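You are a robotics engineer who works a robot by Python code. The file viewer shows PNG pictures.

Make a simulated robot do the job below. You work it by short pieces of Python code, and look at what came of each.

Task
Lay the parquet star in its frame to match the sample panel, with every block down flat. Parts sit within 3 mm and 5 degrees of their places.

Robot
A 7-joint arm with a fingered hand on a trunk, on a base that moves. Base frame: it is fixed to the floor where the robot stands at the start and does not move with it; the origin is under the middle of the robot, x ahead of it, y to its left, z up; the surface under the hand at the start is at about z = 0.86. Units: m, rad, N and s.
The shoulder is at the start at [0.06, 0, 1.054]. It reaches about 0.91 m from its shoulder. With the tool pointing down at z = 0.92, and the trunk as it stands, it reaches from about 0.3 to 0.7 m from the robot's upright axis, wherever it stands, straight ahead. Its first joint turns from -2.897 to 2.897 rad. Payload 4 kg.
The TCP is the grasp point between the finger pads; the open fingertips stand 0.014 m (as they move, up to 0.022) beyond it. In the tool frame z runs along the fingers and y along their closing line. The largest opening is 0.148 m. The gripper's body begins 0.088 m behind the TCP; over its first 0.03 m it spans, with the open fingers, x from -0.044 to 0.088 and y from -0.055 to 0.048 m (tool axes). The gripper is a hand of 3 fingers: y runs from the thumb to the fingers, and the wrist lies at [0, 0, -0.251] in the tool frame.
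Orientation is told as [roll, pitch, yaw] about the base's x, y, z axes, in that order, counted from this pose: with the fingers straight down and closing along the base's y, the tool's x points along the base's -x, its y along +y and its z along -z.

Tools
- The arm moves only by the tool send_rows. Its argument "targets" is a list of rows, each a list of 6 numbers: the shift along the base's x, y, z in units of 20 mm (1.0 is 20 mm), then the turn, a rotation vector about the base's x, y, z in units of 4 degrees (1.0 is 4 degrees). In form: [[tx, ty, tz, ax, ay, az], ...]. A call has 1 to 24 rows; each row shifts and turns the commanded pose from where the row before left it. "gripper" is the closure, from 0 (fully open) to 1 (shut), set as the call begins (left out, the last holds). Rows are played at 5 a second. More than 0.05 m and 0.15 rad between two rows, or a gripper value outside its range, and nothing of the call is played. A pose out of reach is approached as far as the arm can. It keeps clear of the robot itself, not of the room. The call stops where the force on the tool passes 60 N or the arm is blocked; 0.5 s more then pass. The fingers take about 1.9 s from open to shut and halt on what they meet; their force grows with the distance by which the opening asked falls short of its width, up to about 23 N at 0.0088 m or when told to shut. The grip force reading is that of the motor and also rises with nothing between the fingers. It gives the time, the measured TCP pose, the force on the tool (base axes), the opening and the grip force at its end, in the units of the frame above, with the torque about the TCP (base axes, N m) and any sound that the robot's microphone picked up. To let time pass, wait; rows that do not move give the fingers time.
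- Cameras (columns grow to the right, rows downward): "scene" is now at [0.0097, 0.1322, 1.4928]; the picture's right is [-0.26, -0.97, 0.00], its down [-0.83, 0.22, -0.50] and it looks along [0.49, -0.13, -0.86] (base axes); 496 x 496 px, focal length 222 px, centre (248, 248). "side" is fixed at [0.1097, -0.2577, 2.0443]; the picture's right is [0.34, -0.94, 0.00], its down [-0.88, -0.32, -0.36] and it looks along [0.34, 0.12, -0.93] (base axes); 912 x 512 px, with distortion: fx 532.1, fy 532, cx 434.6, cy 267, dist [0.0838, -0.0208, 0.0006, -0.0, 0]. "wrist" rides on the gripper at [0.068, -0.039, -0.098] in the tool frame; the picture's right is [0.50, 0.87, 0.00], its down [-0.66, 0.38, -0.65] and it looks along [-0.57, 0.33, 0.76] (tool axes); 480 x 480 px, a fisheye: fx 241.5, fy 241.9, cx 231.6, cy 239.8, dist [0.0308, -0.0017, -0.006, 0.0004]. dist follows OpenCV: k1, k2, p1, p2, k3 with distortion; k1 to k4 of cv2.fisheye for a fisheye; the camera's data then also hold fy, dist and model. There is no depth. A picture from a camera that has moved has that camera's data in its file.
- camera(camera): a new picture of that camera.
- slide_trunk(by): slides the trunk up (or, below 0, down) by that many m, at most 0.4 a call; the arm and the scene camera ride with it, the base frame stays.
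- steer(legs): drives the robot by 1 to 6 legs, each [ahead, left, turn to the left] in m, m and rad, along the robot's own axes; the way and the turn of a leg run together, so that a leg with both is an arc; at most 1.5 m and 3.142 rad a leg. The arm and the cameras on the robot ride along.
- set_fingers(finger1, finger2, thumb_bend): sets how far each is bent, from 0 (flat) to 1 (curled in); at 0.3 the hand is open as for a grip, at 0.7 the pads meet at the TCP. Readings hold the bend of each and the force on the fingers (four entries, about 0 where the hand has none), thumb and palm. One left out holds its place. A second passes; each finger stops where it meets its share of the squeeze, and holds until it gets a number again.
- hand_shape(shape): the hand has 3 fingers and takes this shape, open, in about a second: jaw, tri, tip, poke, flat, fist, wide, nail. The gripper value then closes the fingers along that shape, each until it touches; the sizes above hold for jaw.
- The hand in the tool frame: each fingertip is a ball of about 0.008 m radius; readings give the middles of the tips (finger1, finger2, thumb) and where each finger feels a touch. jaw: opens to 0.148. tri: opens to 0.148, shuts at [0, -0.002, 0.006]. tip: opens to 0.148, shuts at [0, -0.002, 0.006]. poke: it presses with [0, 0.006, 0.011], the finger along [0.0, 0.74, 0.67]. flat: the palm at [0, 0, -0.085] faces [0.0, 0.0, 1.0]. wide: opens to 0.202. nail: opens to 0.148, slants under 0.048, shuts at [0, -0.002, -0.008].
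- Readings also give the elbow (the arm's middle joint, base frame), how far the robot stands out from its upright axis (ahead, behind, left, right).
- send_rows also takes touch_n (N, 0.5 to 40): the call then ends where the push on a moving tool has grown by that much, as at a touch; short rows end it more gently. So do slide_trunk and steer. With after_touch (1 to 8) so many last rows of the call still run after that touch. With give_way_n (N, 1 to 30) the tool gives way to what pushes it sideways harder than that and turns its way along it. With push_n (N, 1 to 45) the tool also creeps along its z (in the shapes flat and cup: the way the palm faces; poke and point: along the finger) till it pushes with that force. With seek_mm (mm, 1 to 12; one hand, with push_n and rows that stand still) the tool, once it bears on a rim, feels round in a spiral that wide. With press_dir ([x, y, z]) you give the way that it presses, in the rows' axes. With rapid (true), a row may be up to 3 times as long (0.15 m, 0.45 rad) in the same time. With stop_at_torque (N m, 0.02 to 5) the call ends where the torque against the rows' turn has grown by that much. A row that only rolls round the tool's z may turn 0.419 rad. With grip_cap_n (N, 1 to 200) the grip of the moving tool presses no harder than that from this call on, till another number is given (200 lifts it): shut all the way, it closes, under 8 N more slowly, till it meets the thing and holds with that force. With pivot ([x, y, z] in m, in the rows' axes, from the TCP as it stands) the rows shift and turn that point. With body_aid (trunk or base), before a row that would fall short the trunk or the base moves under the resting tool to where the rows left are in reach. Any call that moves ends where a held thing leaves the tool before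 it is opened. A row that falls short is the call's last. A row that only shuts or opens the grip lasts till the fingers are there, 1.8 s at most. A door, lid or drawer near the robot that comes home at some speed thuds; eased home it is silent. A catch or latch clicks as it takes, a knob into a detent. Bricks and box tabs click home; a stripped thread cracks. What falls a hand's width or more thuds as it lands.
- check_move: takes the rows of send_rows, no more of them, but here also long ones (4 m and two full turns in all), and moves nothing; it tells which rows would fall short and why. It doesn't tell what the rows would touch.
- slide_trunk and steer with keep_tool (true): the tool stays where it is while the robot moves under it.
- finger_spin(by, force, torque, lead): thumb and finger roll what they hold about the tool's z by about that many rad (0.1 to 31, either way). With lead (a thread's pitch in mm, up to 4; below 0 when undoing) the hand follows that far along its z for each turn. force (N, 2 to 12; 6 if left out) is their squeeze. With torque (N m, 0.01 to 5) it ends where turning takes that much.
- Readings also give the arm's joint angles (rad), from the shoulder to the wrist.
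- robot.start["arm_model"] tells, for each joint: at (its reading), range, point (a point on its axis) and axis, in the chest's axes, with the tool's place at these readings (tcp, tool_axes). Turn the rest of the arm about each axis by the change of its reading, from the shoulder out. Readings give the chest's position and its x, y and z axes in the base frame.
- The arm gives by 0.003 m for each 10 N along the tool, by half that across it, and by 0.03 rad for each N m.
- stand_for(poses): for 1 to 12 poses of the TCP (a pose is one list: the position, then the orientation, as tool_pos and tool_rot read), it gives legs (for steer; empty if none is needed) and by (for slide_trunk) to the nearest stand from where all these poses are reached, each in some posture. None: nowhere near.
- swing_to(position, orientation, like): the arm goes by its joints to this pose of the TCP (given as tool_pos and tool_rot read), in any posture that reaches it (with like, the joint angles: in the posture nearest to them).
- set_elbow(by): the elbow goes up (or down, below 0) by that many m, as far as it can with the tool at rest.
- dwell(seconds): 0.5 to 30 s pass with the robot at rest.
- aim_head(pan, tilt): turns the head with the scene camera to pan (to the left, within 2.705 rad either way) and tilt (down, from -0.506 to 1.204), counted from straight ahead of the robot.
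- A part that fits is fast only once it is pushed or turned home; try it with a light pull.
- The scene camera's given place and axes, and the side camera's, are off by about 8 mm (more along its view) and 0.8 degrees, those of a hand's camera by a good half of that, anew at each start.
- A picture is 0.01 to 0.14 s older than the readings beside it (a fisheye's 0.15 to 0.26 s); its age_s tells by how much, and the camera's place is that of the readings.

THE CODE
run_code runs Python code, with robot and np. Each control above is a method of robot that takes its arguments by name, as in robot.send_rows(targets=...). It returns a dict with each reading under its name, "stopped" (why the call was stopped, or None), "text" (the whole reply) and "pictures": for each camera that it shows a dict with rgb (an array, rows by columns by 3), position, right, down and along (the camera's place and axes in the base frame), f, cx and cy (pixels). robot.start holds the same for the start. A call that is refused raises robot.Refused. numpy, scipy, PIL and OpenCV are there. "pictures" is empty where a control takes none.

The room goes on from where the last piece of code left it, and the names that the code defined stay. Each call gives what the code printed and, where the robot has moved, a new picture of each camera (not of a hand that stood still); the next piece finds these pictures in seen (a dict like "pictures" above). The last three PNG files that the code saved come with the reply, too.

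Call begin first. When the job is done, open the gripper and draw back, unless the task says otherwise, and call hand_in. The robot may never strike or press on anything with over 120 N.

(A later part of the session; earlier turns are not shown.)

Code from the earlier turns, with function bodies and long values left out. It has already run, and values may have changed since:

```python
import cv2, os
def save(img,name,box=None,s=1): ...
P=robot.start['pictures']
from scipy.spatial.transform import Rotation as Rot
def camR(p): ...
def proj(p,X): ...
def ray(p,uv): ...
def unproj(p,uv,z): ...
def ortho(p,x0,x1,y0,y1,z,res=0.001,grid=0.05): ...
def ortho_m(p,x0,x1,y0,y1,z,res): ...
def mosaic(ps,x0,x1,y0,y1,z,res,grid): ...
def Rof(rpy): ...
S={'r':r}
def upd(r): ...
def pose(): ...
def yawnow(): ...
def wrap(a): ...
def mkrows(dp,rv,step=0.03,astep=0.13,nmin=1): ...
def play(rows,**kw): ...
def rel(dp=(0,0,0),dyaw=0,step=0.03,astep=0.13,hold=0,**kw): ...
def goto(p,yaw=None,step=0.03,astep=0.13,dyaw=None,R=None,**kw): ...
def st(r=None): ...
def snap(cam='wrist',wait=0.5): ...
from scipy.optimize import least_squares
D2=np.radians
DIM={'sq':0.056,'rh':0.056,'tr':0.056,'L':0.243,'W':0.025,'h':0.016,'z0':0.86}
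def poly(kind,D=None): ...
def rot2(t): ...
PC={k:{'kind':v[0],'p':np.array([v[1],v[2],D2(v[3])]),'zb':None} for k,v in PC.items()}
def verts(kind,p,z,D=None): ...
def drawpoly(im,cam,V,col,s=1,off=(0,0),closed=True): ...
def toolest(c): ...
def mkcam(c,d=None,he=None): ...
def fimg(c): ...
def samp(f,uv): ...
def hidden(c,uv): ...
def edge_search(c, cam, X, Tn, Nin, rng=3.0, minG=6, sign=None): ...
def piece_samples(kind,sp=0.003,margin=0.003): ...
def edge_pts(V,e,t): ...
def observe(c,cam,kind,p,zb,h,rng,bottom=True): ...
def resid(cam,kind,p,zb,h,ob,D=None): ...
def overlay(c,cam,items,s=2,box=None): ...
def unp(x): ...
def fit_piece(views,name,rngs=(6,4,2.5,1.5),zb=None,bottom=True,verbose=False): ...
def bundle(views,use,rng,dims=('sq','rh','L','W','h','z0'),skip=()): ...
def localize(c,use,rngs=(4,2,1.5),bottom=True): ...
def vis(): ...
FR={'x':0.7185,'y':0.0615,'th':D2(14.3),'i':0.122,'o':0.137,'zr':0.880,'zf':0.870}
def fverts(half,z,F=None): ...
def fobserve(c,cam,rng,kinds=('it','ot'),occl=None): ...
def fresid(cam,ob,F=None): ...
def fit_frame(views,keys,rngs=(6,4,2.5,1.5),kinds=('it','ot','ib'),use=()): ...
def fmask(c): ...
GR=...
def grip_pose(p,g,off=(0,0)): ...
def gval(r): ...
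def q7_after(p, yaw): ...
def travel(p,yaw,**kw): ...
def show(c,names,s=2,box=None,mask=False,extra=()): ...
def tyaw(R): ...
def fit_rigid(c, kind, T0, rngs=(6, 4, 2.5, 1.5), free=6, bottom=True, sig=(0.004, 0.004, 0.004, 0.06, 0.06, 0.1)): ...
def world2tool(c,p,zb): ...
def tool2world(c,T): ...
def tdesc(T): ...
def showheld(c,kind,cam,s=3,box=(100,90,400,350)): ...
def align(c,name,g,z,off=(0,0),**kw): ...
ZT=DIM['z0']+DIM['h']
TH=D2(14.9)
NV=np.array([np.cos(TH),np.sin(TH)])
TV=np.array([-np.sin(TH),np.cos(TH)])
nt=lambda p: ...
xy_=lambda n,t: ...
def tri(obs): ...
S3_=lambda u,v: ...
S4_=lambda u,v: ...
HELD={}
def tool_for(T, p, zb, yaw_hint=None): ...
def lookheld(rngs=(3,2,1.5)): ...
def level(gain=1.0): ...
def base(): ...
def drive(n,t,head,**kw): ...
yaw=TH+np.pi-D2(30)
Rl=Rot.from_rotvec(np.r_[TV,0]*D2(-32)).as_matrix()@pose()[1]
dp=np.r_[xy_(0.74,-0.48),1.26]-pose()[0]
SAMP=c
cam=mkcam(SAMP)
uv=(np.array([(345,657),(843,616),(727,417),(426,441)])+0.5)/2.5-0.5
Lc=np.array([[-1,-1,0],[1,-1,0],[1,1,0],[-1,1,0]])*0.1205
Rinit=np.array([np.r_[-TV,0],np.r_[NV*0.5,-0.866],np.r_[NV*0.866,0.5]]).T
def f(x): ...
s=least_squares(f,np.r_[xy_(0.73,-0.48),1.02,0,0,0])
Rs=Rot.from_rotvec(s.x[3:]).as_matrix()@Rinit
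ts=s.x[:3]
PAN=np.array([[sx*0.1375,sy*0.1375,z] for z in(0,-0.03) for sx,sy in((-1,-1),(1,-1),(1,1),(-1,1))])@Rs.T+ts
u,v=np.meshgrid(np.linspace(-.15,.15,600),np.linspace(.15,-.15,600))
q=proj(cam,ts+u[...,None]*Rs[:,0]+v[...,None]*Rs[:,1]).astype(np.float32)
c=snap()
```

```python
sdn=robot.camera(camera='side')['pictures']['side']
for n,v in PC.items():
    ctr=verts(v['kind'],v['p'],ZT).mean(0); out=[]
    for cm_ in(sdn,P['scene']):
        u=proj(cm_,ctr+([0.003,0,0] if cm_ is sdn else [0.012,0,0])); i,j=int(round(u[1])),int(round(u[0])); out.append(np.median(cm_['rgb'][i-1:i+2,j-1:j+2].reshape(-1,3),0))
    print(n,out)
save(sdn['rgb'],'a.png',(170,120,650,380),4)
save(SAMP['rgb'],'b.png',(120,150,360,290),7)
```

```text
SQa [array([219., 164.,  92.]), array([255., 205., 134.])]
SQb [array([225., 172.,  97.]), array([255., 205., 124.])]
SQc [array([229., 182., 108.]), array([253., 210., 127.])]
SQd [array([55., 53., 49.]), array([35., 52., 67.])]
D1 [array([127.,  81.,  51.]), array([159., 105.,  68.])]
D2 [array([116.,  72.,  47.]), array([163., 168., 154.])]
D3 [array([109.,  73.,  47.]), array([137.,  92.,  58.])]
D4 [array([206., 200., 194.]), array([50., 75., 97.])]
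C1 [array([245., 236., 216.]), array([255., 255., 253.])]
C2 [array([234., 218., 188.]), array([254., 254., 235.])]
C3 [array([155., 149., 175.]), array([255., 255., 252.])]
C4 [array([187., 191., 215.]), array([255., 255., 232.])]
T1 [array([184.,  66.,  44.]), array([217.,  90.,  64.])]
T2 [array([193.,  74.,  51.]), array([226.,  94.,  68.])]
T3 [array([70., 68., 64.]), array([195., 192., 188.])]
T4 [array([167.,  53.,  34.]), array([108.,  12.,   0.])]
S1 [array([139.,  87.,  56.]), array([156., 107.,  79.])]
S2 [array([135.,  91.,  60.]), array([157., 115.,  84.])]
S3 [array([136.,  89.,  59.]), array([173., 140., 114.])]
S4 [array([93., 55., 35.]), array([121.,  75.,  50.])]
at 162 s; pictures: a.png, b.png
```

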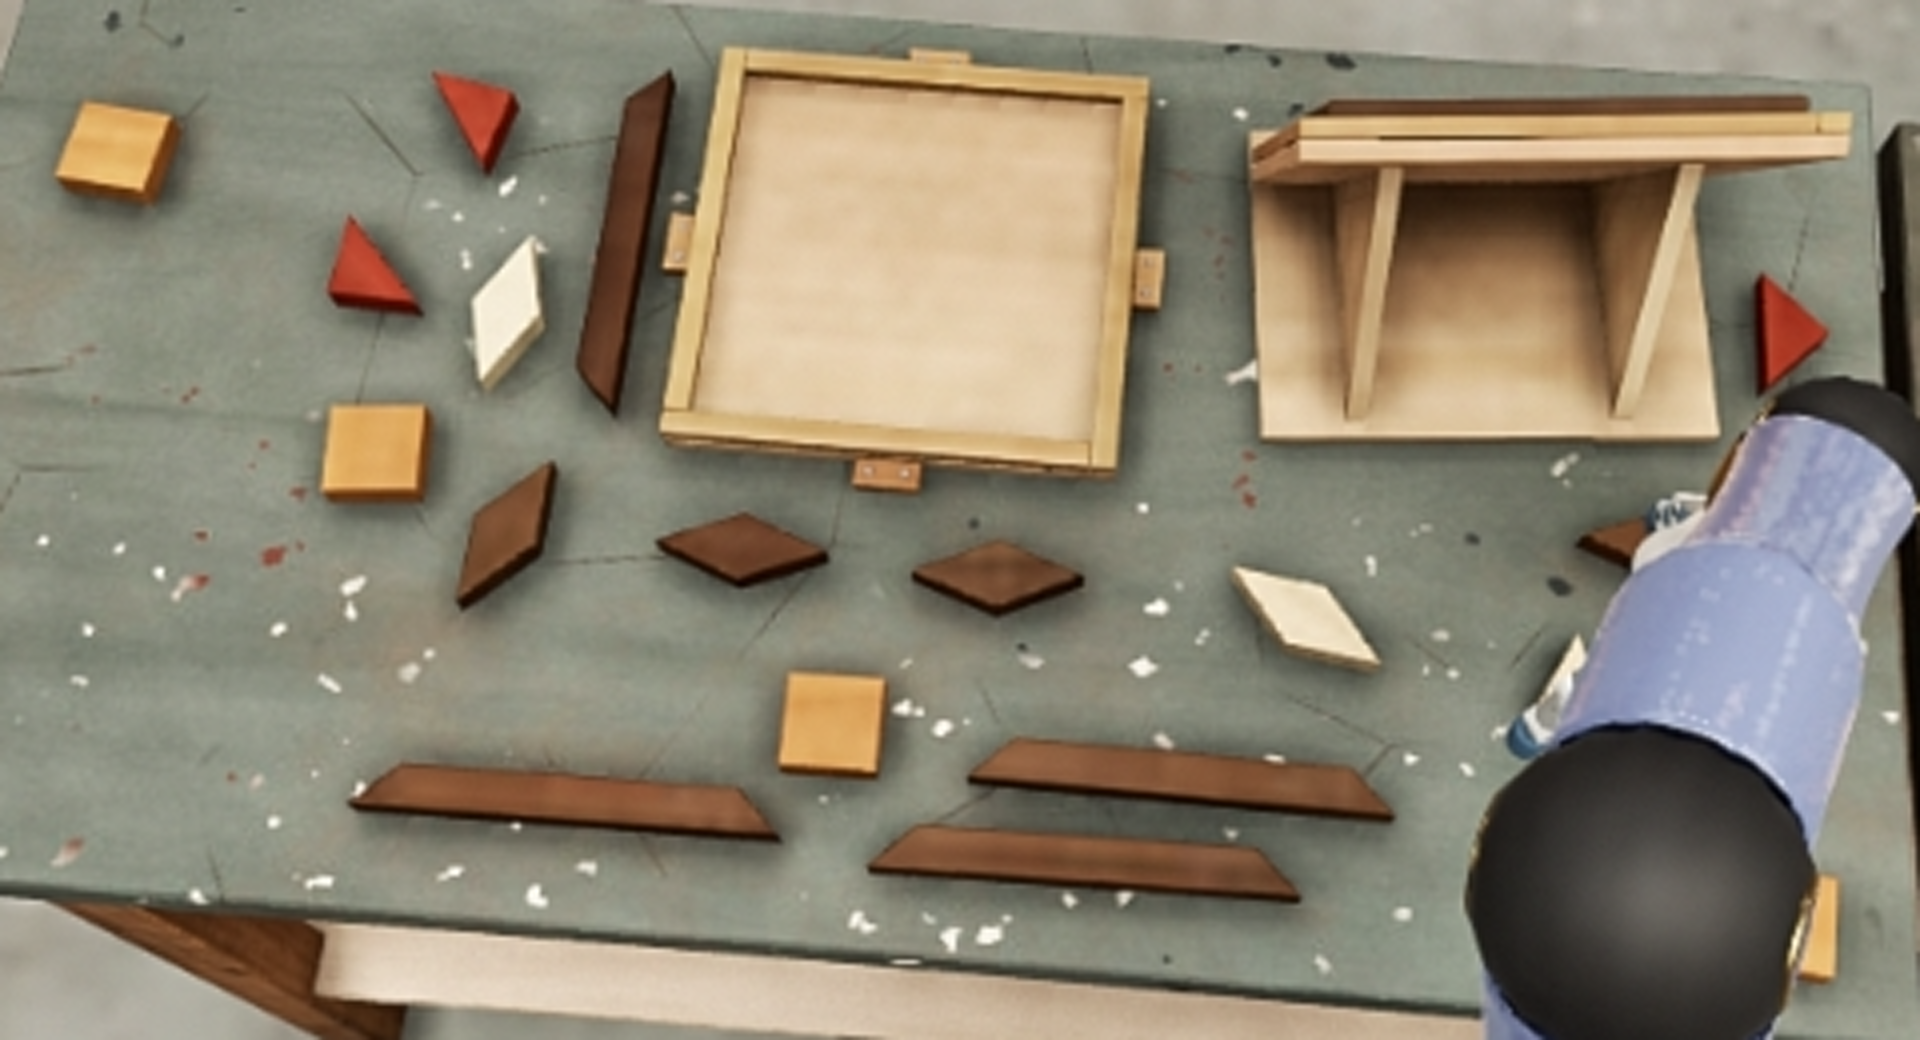

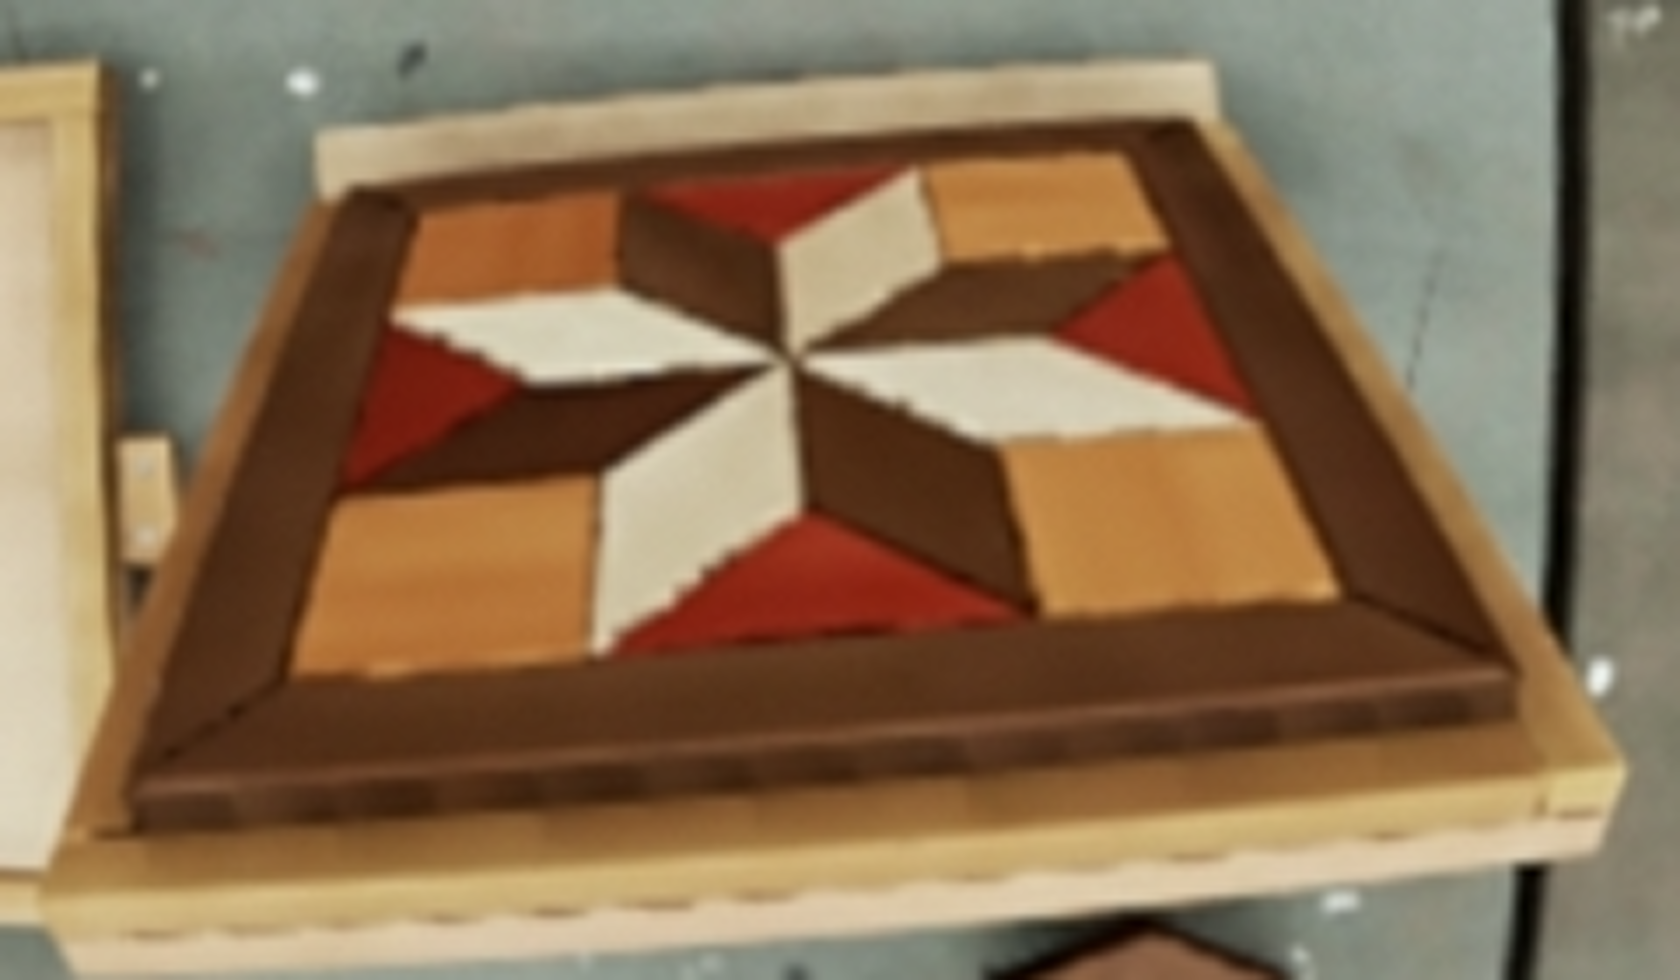

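```python
def pdist(V,X):
    # signed distance of 2D points X to the convex polygon V
    X=np.atleast_2d(X); V=V[:,:2]; d=[]; ins=np.ones(len(X),bool)
    for i in range(len(V)):
        A,B=V[i],V[(i+1)%len(V)]; e=B-A; t=np.clip((X-A)@e/(e@e),0,1); d.append(np.linalg.norm(X-A-t[:,None]*e,axis=1)); ins&=(e[0]*(X[:,1]-A[1])-e[1]*(X[:,0]-A[0]))>0
    d=np.min(d,0); return np.where(ins,-d,d)
def tipdirs(yaw): return np.array([[np.cos(a),np.sin(a)] for a in yaw+D2(np.array([150,30,-90]))])  # finger1, finger2, thumb
def camdir(yaw): return wrap(yaw+np.arctan2(-0.041,-0.0623))
def options(name,off=(0,0),op=0.010):
    pc=PC[name]; out=[]
    for gi,g in enumerate(GR[pc['kind']]):
        for k in(0,1,2):
            gg=(g[0]+k*2*np.pi/3,g[1],g[2]); xy,yaw=grip_pose(pc['p'],gg,off)
            pts=np.vstack([xy+tipdirs(yaw)*(g[2]+op+e) for e in(0,0.006)])
            cl=min([pdist(verts(v['kind'],v['p'],0),pts).min() for n,v in PC.items() if n!=name]+[pdist(fverts(FR['o'],0),pts).min() if pc['zb'] is None else 1])-0.009
            d,q=q7_after(xy,yaw); out.append(dict(gi=gi,k=k,g=gg,yaw=round(np.degrees(yaw)),cam=round(np.degrees(wrap(camdir(yaw)-TH))),clear=round(cl*1000,1),q7=round(q,2)))
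    return out
def popt(name,**kw):
    for o in options(name,**kw): print(name,{k:float(v) for k,v in o.items() if k!='g'})
def getg(kind,gi,k): g=GR[kind][gi]; return (g[0]+k*2*np.pi/3,g[1],g[2])
class Halt(Exception): pass
def chk(r):
    if r.get('stopped'): raise Halt(r['stopped'])
    return r
ZS=0.95
def pick(name,gi,k=0,off=(0,0),depth=0.003,op=0.010,cap=5,lift=0.05):
    pc=PC[name]; g=getg(pc['kind'],gi,k); zb=pc['zb'] or DIM['z0']; zt=zb+DIM['h']
    xy,yaw=grip_pose(pc['p'],g,off)
    if pose()[0][2]<ZS-0.01: chk(goto(np.r_[pose()[0][:2],ZS]))
    chk(travel(np.r_[xy,max(ZS,pose()[0][2]-0.05)],yaw,gripper=gval(g[2]+op))); chk(goto(np.r_[xy,zt+0.045])); level()
    c=snap(); p0=pc['p'].copy(); q=fit_piece([c],name,rngs=(8,5,3,2,1.5),verbose=True); S['c']=c
    if q[1]>0.4 or q[0]<35 or np.linalg.norm((pc['p']-p0)[:2])>0.008: raise Halt('doubtful fit')
    cam=mkcam(c); xy,yaw=grip_pose(pc['p'],g,off)
    chk(rel(np.r_[xy-cam['tp'][:2],zt+0.022-cam['tp'][2]],wrap(yaw-tyaw(cam['tR'])),step=0.012))
    chk(rel([0,0,-0.022+0.006-depth+0.001],step=0.004,touch_n=3))
    for it in range(3):
        c=snap(); S['c']=c
        T0,q,cm=fit_rigid(c,pc['kind'],world2tool(c,pc['p'],zb),rngs=(4,2.5,1.5),sig=(.003,.003,.0005,.003,.003,.1))
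        p_,z_,_=tool2world(c,T0); cam=mkcam(c); xy,yaw=grip_pose(p_,g,off)
        dp=np.r_[xy-cam['tp'][:2],z_+DIM['h']+0.006-depth-cam['tp'][2]]; dy=wrap(yaw-tyaw(cam['tR']))
        if np.linalg.norm(dp[:2])<0.0009 and abs(dp[2])<0.0006 and abs(dy)<D2(1) or it==2: break
        rel(dp,dy)
    print('  at grip: off',(dp*1000).round(1),round(np.degrees(dy),1),q)
    r=play([[0]*6]*3,gripper=1.0,grip_cap_n=cap); upd(robot.dwell(seconds=0.5))
    HELD.update(name=name,T=T0,g=g,depth=depth,off=off)
    if S['r']['grip_force']<cap*0.5: play([[0]*6]*6)
    chk(rel([0,0,0.012],step=0.004)); c,q=lookheld((5,3,2,1.5)); S['c']=c
    print('  held',tdesc(HELD['T']),q,'ff',np.array(S['r']['finger forces'])[[0,1,4]],'r',(np.hypot(c['tips'][:,0],c['tips'][:,1])*1000).round(1))
    if q[1]>0.4 or abs(HELD['T'][1][2]-T0[1][2])>0.004 or S['r']['grip_force']<cap*0.5: raise Halt('doubtful hold')
    if lift: chk(rel([0,0,lift],step=0.015))
def setdown(tgt,zb=None):
    name=HELD['name']; z0=zb or DIM['z0']
    p,yaw=tool_for(HELD['T'],tgt,z0)
    chk(travel(np.r_[p[:2],max(pose()[0][2]-0.03,p[2]+0.05)],yaw,step=0.02,astep=0.1)); level()
    c,q=lookheld(); S['c']=c
    if q[1]>0.4: raise Halt('doubtful hold')
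    p,yaw=tool_for(HELD['T'],tgt,z0); chk(goto(p+[0,0,0.024],step=0.012)); chk(goto(p+[0,0,0.006],step=0.004,touch_n=3))
    play(mkrows([0,0,-0.010],[0,0,0],0.001),touch_n=1.5)
    c,q=lookheld(); pw,z_,tl=tool2world(c,HELD['T']); print('  down at',round(z_*1000,1),q)
    play([[0]*6]*2,gripper=gval(HELD['g'][2]+0.006)); chk(rel([0,0,0.045],step=0.012)); c=snap(); S['c']=c
    PC[name]['p']=pw; PC[name]['zb']=zb; fit_piece([c],name,rngs=(4,2.5,1.5),verbose=True); HELD.clear()
for n in('C2','C3','C4','D4'): popt(n)
pick('C2',0,0)
save(showheld(S['c'],'rh',S['c']['cm']),'a.png')
```

```text
C2 {'gi': 0.0, 'k': 0.0, 'yaw': 74.0, 'cam': -88.0, 'clear': 33.1, 'q7': -2.74}
C2 {'gi': 0.0, 'k': 1.0, 'yaw': -166.0, 'cam': 32.0, 'clear': 33.1, 'q7': 1.45}
C2 {'gi': 0.0, 'k': 2.0, 'yaw': -46.0, 'cam': 152.0, 'clear': 33.1, 'q7': -0.64}
C2 {'gi': 1.0, 'k': 0.0, 'yaw': -106.0, 'cam': 92.0, 'clear': 38.0, 'q7': 0.4}
C2 {'gi': 1.0, 'k': 1.0, 'yaw': 14.0, 'cam': -148.0, 'clear': 38.0, 'q7': -1.7}
C2 {'gi': 1.0, 'k': 2.0, 'yaw': 134.0, 'cam': -28.0, 'clear': 38.0, 'q7': 2.49}
C3 {'gi': 0.0, 'k': 0.0, 'yaw': 11.0, 'cam': -151.0, 'clear': 9.1, 'q7': -1.98}
C3 {'gi': 0.0, 'k': 1.0, 'yaw': 131.0, 'cam': -31.0, 'clear': 9.1, 'q7': 2.21}
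C3 {'gi': 0.0, 'k': 2.0, 'yaw': -109.0, 'cam': 89.0, 'clear': 9.1, 'q7': 0.12}
C3 {'gi': 1.0, 'k': 0.0, 'yaw': -169.0, 'cam': 29.0, 'clear': 33.2, 'q7': 1.15}
C3 {'gi': 1.0, 'k': 1.0, 'yaw': -49.0, 'cam': 149.0, 'clear': 33.2, 'q7': -0.94}
C3 {'gi': 1.0, 'k': 2.0, 'yaw': 71.0, 'cam': -91.0, 'clear': 33.2, 'q7': -3.04}
C4 {'gi': 0.0, 'k': 0.0, 'yaw': 3.0, 'cam': -159.0, 'clear': 26.4, 'q7': -2.02}
C4 {'gi': 0.0, 'k': 1.0, 'yaw': 123.0, 'cam': -39.0, 'clear': 26.4, 'q7': 2.17}
C4 {'gi': 0.0, 'k': 2.0, 'yaw': -117.0, 'cam': 81.0, 'clear': 26.4, 'q7': 0.07}
C4 {'gi': 1.0, 'k': 0.0, 'yaw': -177.0, 'cam': 21.0, 'clear': 11.9, 'q7': 1.11}
C4 {'gi': 1.0, 'k': 1.0, 'yaw': -57.0, 'cam': 141.0, 'clear': 11.9, 'q7': -0.99}
C4 {'gi': 1.0, 'k': 2.0, 'yaw': 63.0, 'cam': -99.0, 'clear': 11.9, 'q7': -3.08}
D4 {'gi': 0.0, 'k': 0.0, 'yaw': -75.0, 'cam': 124.0, 'clear': 27.2, 'q7': -0.57}
D4 {'gi': 0.0, 'k': 1.0, 'yaw': 45.0, 'cam': -116.0, 'clear': 27.2, 'q7': -2.66}
D4 {'gi': 0.0, 'k': 2.0, 'yaw': 165.0, 'cam': 4.0, 'clear': 27.2, 'q7': 1.53}
D4 {'gi': 1.0, 'k': 0.0, 'yaw': 105.0, 'cam': -56.0, 'clear': 23.2, 'q7': 2.57}
D4 {'gi': 1.0, 'k': 1.0, 'yaw': -135.0, 'cam': 64.0, 'clear': 23.2, 'q7': 0.48}
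D4 {'gi': 1.0, 'k': 2.0, 'yaw': -15.0, 'cam': -176.0, 'clear': 23.2, 'q7': -1.61}
C2 [ 571.1 -245.3] 74.1 moved [2.8 1.2] (90, 0.13)
  at grip: off [-0.5  0.3  0. ] 0.2 (90, 0.13)
  held in hand t=[ 0.9 -2.8 20.9] rpy=[ 1.  -0.1  1.9] (74, 0.11) ff [3.  3.8 6.4] r [28.1 29.3 30.4]
at 175 s; pictures: scene, wrist, side, a.png
```

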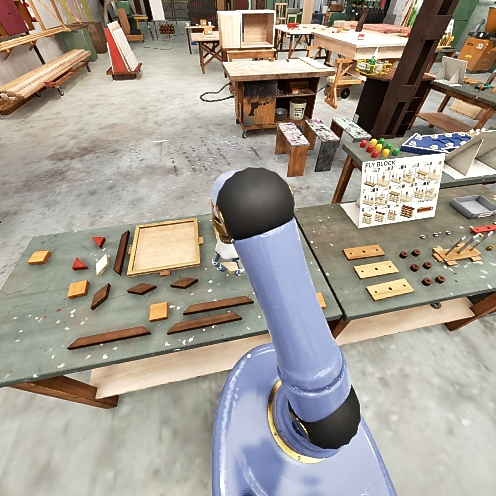

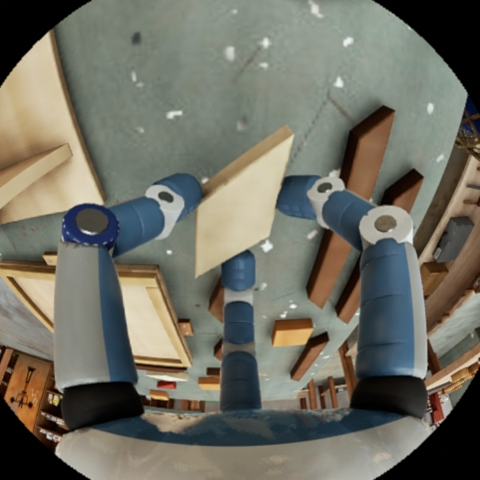

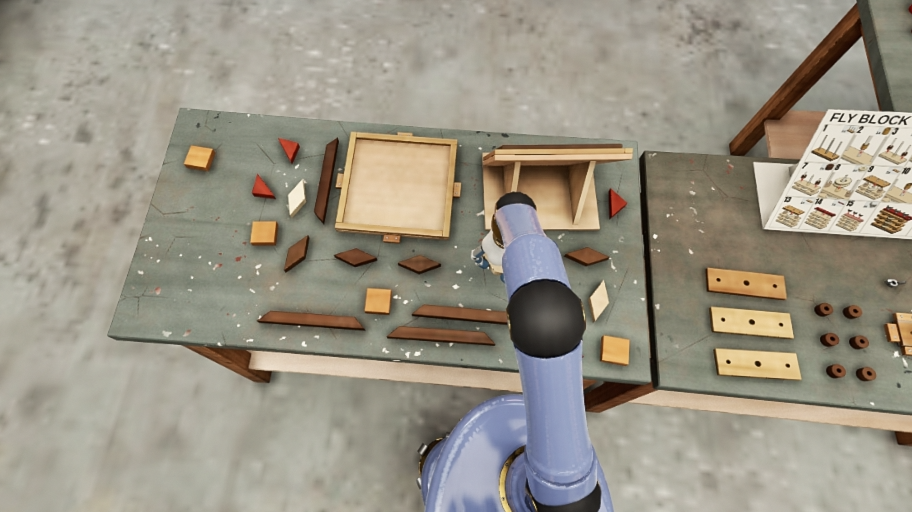

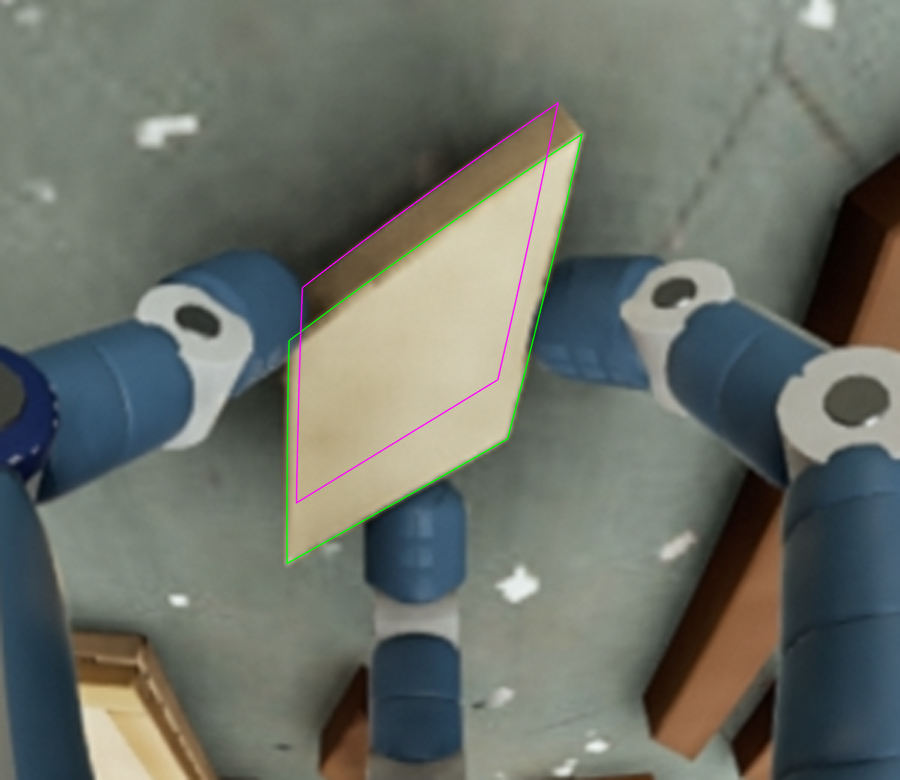

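```python
def tuck(z=0.97,ahead=0.43):
    b=base(); p=np.r_[b[:2]+rot2(b[2])@[ahead,0],z]
    if pose()[0][2]<z-0.02: chk(goto(np.r_[pose()[0][:2],z],step=0.02))
    chk(goto(p,step=0.025))
def best_sym(tgt,kind):
    n={'rh':2,'sq':4}.get(kind,1); c=[]
    for k in range(n):
        t=np.r_[tgt[:2],tgt[2]+k*2*np.pi/n]; p,yaw=tool_for(HELD['T'],t,0.9); c.append((abs(q7_after(p,yaw)[1]+0.4),t))
    return min(c,key=lambda x:x[0])[1]
tuck(); chk(drive(-0.02,0.25,TH))
setdown(best_sym(np.r_[xy_(0.645,0.30),TH],'rh'))
im1=show(S['c'],['C2'],1)
tuck(); chk(drive(-0.02,-0.48,TH))
pick('C3',1,1)
save(np.hstack([im1,showheld(S['c'],'rh',S['c']['cm'],1,(0,0,480,480))]),'a.png')
```

```text
base n,t [-0.022  0.246] head 15.1 clock 182.0
STOPPED: stopped in row 8: the force on the tool changed by as much as was asked; the commanded pose now lies on the row's line, as far along as the tool got
  down at 861.7 (73, 0.1)
C2 [546.2 454. ] 15.0 moved [-0.2 -0.8] (90, 0.17)
base n,t [-0.019 -0.478] head 14.9 clock 202.2
C3 [ 560.8 -405.5] 10.8 moved [0.9 0. ] (90, 0.25)
  at grip: off [ 0.1 -0.7 -0.6] 0.1 (90, 0.08)
  held in hand t=[ 4.2  0.6 21. ] rpy=[-1.5  0.4 59. ] (42, 0.12) ff [4.8 4.1 0.9] r [30.2 28.3 23.1]
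at 214 s; pictures: scene, wrist, side, a.png
```

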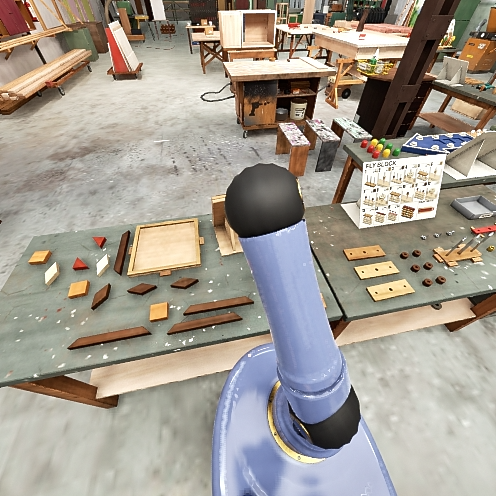

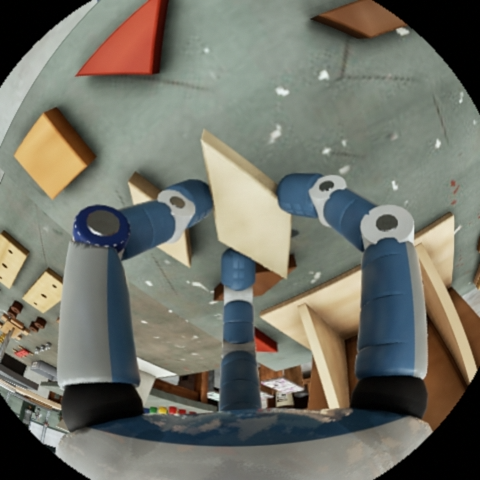

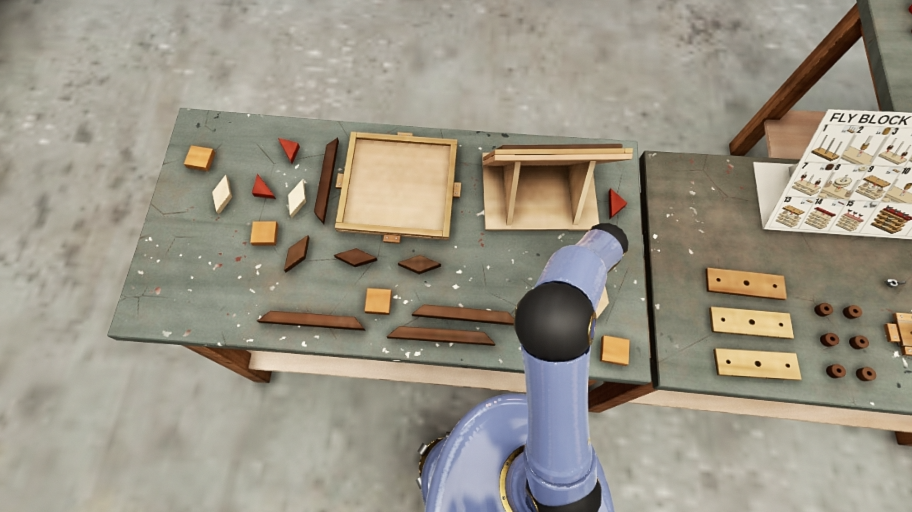

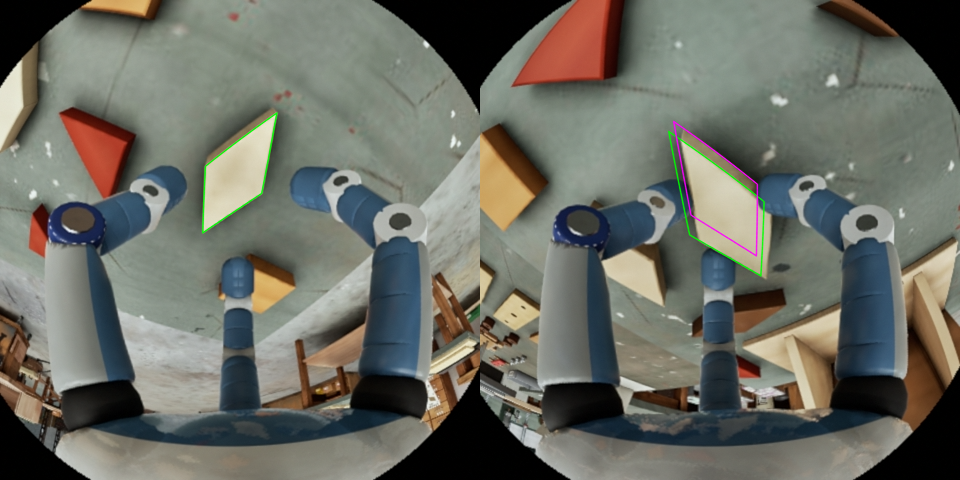

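```python
def score(c,cam,kind):
    e,t=piece_samples(kind); X,T,N=edge_pts(verts(kind,np.zeros(3),DIM['h']),e,t); m,n,ok,g=edge_search(c,cam,X,T,N,1.5)
    return float((ok*np.minimum(g,25)*(np.linalg.norm(m-proj(cam,X),axis=1)<0.8)).sum()/25/len(e))
def fit_rigid_multi(c,kind,T0):
    best=None
    for dx,dy in[(0,0),(5,0),(-5,0),(0,5),(0,-5),(4,4),(-4,4),(4,-4),(-4,-4)]:
        T,q,cm=fit_rigid(c,kind,(T0[0],T0[1]+[dx/1000,dy/1000,0]),(6,4,2.5,1.5)); sc_=score(c,cm,kind)
        if best is None or sc_>best[0]+0.02: best=(sc_,T,q,cm)
    return best
c=snap(); sc_,T,q,cm=fit_rigid_multi(c,'rh',HELD['T']); print(sc_,q,tdesc(T)); HELD['T']=T; st()
im1=showheld(c,'rh',cm)
setdown(np.r_[xy_(0.44,-0.52),tool2world(c,T)[0][2]])
popt('C3')
save(im1,'a.png')
```

```text
0.6944444179534912 (71, 0.13) in hand t=[ 3.1  6.6 21.2] rpy=[-1.8  0.7 58.7]
pos [0.5591, -0.4059, 0.9466] rot [0.004, 0.0, -0.861] F [0.06, 0.16, -0.35] w 0.0383 ff [4.8, 4.1, 0.1, 0.0, 0.9] q [-0.473, 0.539, -0.766, 2.051, 0.546, 0.759, -1.079]
STOPPED: stopped in row 9: the force on the tool changed by as much as was asked; the commanded pose now lies on the row's line, as far along as the tool got
  down at 862.3 (69, 0.14)
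C3 [ 559.6 -388.2] 9.4 moved [0.7 0.8] (90, 0.15)
C3 {'gi': 0.0, 'k': 0.0, 'yaw': 9.0, 'cam': -152.0, 'clear': 25.1, 'q7': -2.08}
C3 {'gi': 0.0, 'k': 1.0, 'yaw': 129.0, 'cam': -32.0, 'clear': 25.1, 'q7': 2.11}
C3 {'gi': 0.0, 'k': 2.0, 'yaw': -111.0, 'cam': 88.0, 'clear': 25.1, 'q7': 0.02}
C3 {'gi': 1.0, 'k': 0.0, 'yaw': -171.0, 'cam': 28.0, 'clear': 40.1, 'q7': 1.05}
C3 {'gi': 1.0, 'k': 1.0, 'yaw': -51.0, 'cam': 148.0, 'clear': 40.1, 'q7': -1.04}
C3 {'gi': 1.0, 'k': 2.0, 'yaw': 69.0, 'cam': -92.0, 'clear': 40.1, 'q7': -3.14}
at 225 s; pictures: scene, wrist, side, a.png
```

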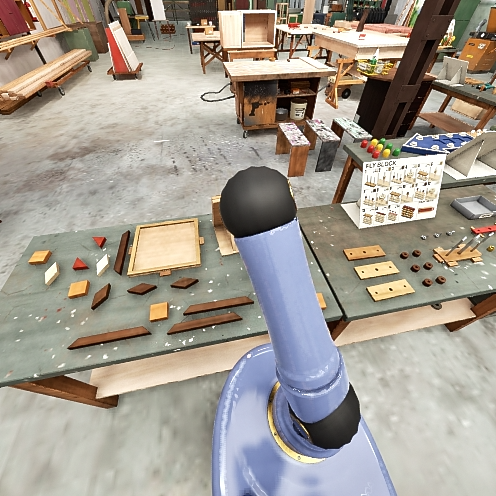

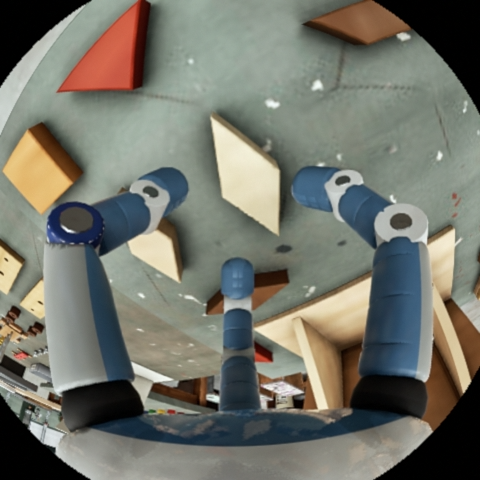

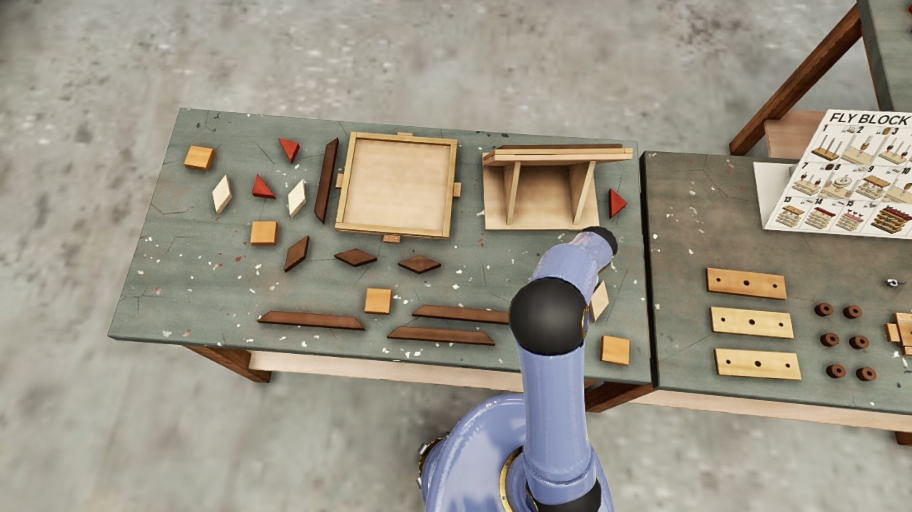

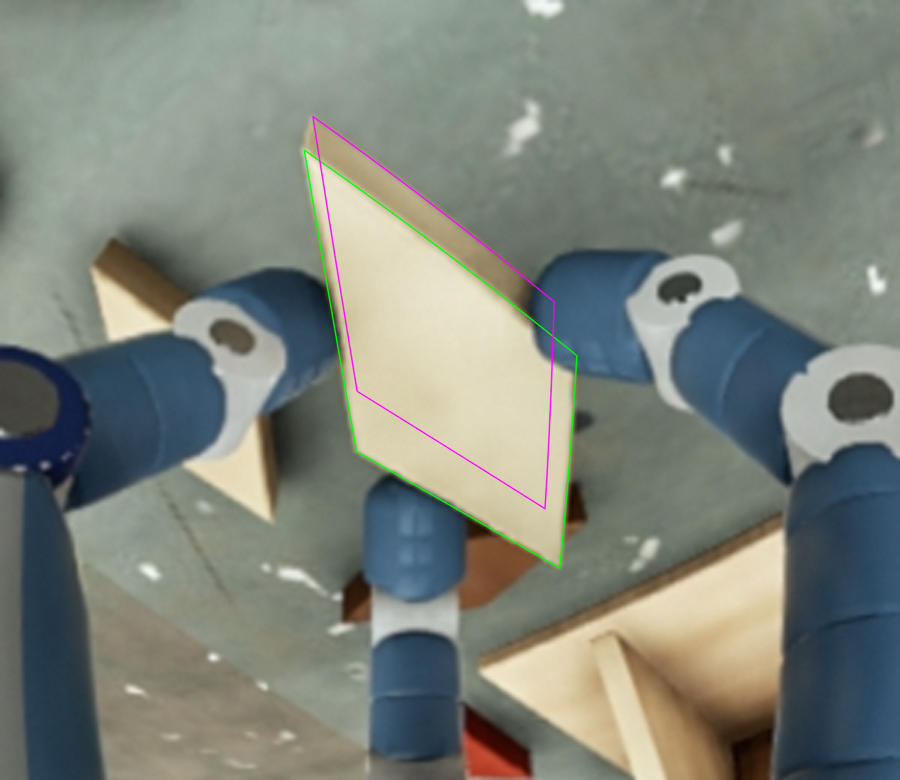

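```python
def lookheld(rngs=(3,2,1.5)):
    kind=PC[HELD['name']]['kind']
    c=snap(); T,q,cm=fit_rigid(c,kind,HELD['T'],rngs); sc_=score(c,cm,kind)
    if sc_<{'st':0.3}.get(kind,0.55):
        s2,T2,q2,cm2=fit_rigid_multi(c,kind,HELD['T'])
        if s2>sc_+0.04: print('  (refit, score %.2f -> %.2f)'%(sc_,s2)); sc_,T,q,cm=s2,T2,q2,cm2
    HELD['T']=T; c['cm']=cm; return c,q+(round(sc_,2),)
def goodhold(minf=1.8):
    ff=np.array(S['r']['finger forces'])[[0,1,4]]
    if ff.min()<minf: raise Halt('uneven hold %s'%ff)
ims=[]
pick('C3',0,0); goodhold(); tuck(); chk(drive(-0.02,0.27,TH))
setdown(best_sym(np.r_[xy_(0.635,0.40),TH],'rh')); ims.append(show(S['c'],['C3'],1))
tuck(); chk(drive(-0.02,-0.50,TH))
pick('C4',0,0); goodhold(); tuck(); chk(drive(-0.02,0.27,TH))
setdown(best_sym(np.r_[xy_(0.52,0.29),TH],'rh')); ims.append(show(S['c'],['C4'],1))
save(np.hstack(ims),'a.png')
```

```text
C3 [ 560.1 -388.8] 9.4 moved [ 0.4 -0.6] (90, 0.14)
  at grip: off [ 0.3  0.1 -0. ] -0.1 (89, 0.09)
  held in hand t=[-0.5 -4.5 20.8] rpy=[ 1.1  0.  -0. ] (74, 0.1, 0.73) ff [2.6 3.1 5.7] r [27.6 28.8 31.2]
base n,t [-0.026  0.264] head 15.5 clock 245.0
STOPPED: stopped in row 9: the force on the tool changed by as much as was asked; the commanded pose now lies on the row's line, as far along as the tool got
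  down at 861.6 (72, 0.12, 0.75)
C3 [510.7 550.3] 15.4 moved [-0.9  0.2] (90, 0.15)
base n,t [-0.023 -0.507] head 14.7 clock 265.4
C4 [ 586.4 -482.6] 2.6 moved [ 0.1 -0.1] (90, 0.2)
  at grip: off [-0.4  0.3 -0.2] 0.1 (90, 0.09)
  held in hand t=[-0.1 -2.4 21.5] rpy=[ 1.2 -0.2  0.3] (72, 0.09, 0.75) ff [3.7 3.4 6.9] r [29.2 28.8 29.8]
base n,t [-0.023  0.273] head 14.7 clock 283.9
STOPPED: stopped in row 10: the force on the tool changed by as much as was asked; the commanded pose now lies on the row's line, as far along as the tool got
  down at 860.9 (74, 0.09, 0.76)
C4 [426.3 412.9] 15.1 moved [-0.7 -0.1] (90, 0.18)
at 295 s; pictures: scene, wrist, side, a.png
```

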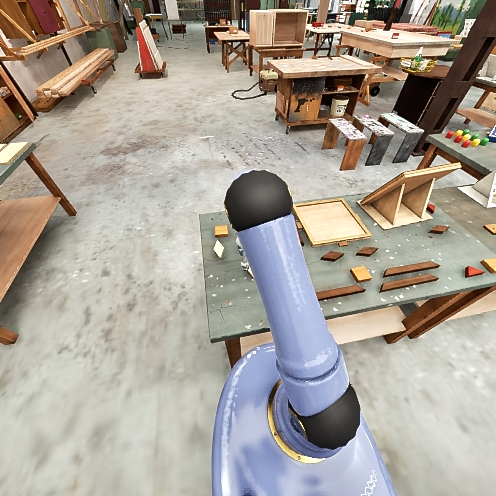

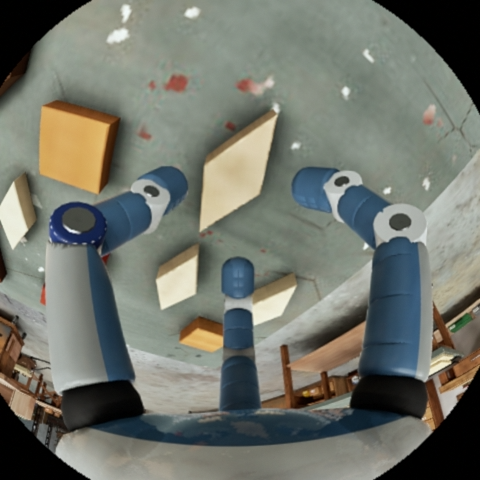

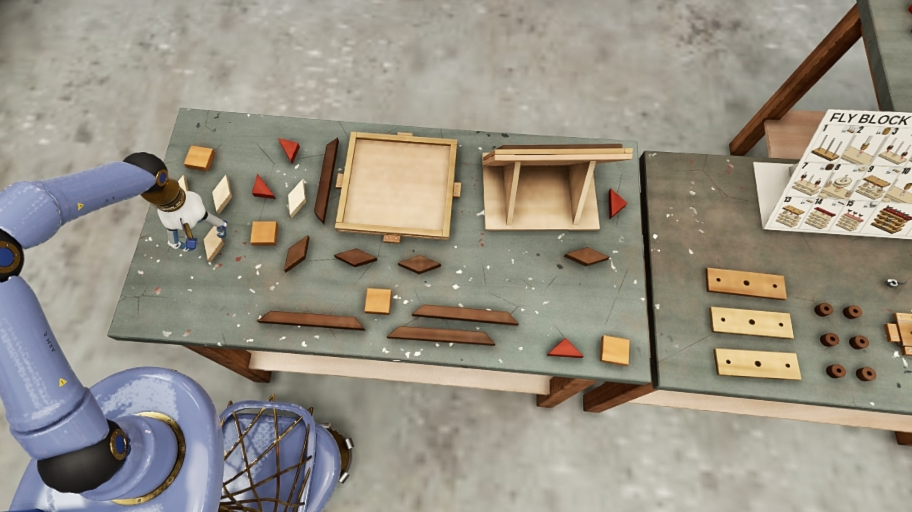

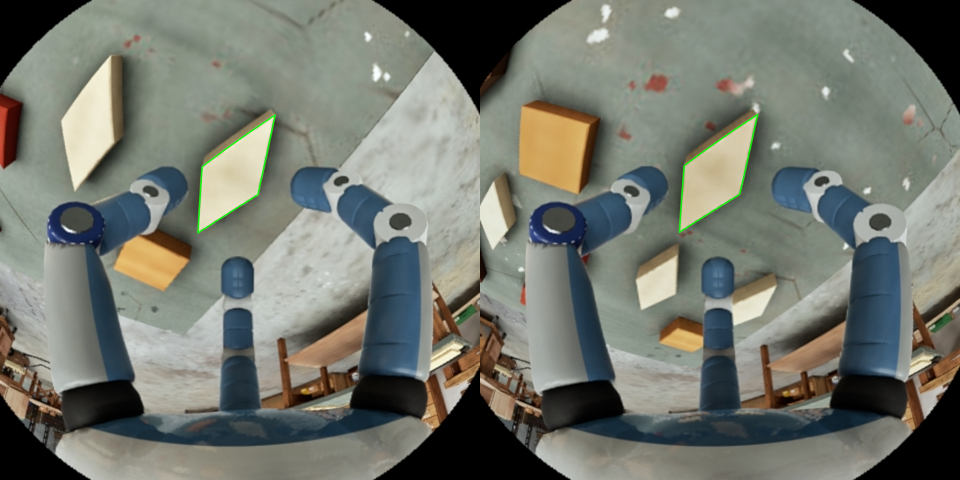

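```python
tuck(); chk(drive(-0.02,-0.56,TH))
pick('D4',0,0); goodhold(); cD4=S['c']; cs=snap('scene',0)
tuck(); chk(drive(-0.02,0.27,TH))
setdown(best_sym(np.r_[xy_(0.515,0.39),TH],'rh'))
tuck(); chk(drive(-0.015,-0.12,TH))
for n in('S1','S2','S3'): print([ (o['gi'],o['yaw'],o['cam'],float(o['clear']),float(o['q7'])) for o in options(n) if o['k']==0])
save(np.hstack([cD4['rgb'],show(S['c'],['D4'],1)]),'a.png')
```

```text
base n,t [-0.015 -0.561] head 15.2 clock 302.8
D4 [ 684.7 -431.9] -74.9 moved [ 1.2 -0.6] (89, 0.16)
  at grip: off [-0.3  0.6 -0.3] 0.1 (90, 0.12)
  held in hand t=[-2.2 -2.8 22. ] rpy=[ 0.2 -0.4 -0.3] (70, 0.13, 0.62) ff [4.  3.2 6.6] r [28.3 29.8 29.7]
base n,t [-0.019  0.267] head 15.0 clock 325.6
STOPPED: stopped in row 7: the force on the tool changed by as much as was asked; the commanded pose now lies on the row's line, as far along as the tool got
  down at 860.8 (68, 0.11, 0.55)
D4 [401.  509.7] 17.2 moved [-0.3  1.2] (90, 0.14)
base n,t [-0.011 -0.116] head 15.1 clock 343.5
[(0, -75, 124, 68.7, 0.25), (1, 105, -56, 87.0, -2.87)]
[(0, -74, 124, 3.1, -0.67), (1, 106, -56, -4.1, 2.45)]
[(0, -75, 123, -5.2, -0.7), (1, 105, -57, 2.0, 2.42)]
at 344 s; pictures: scene, wrist, side, a.png
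```

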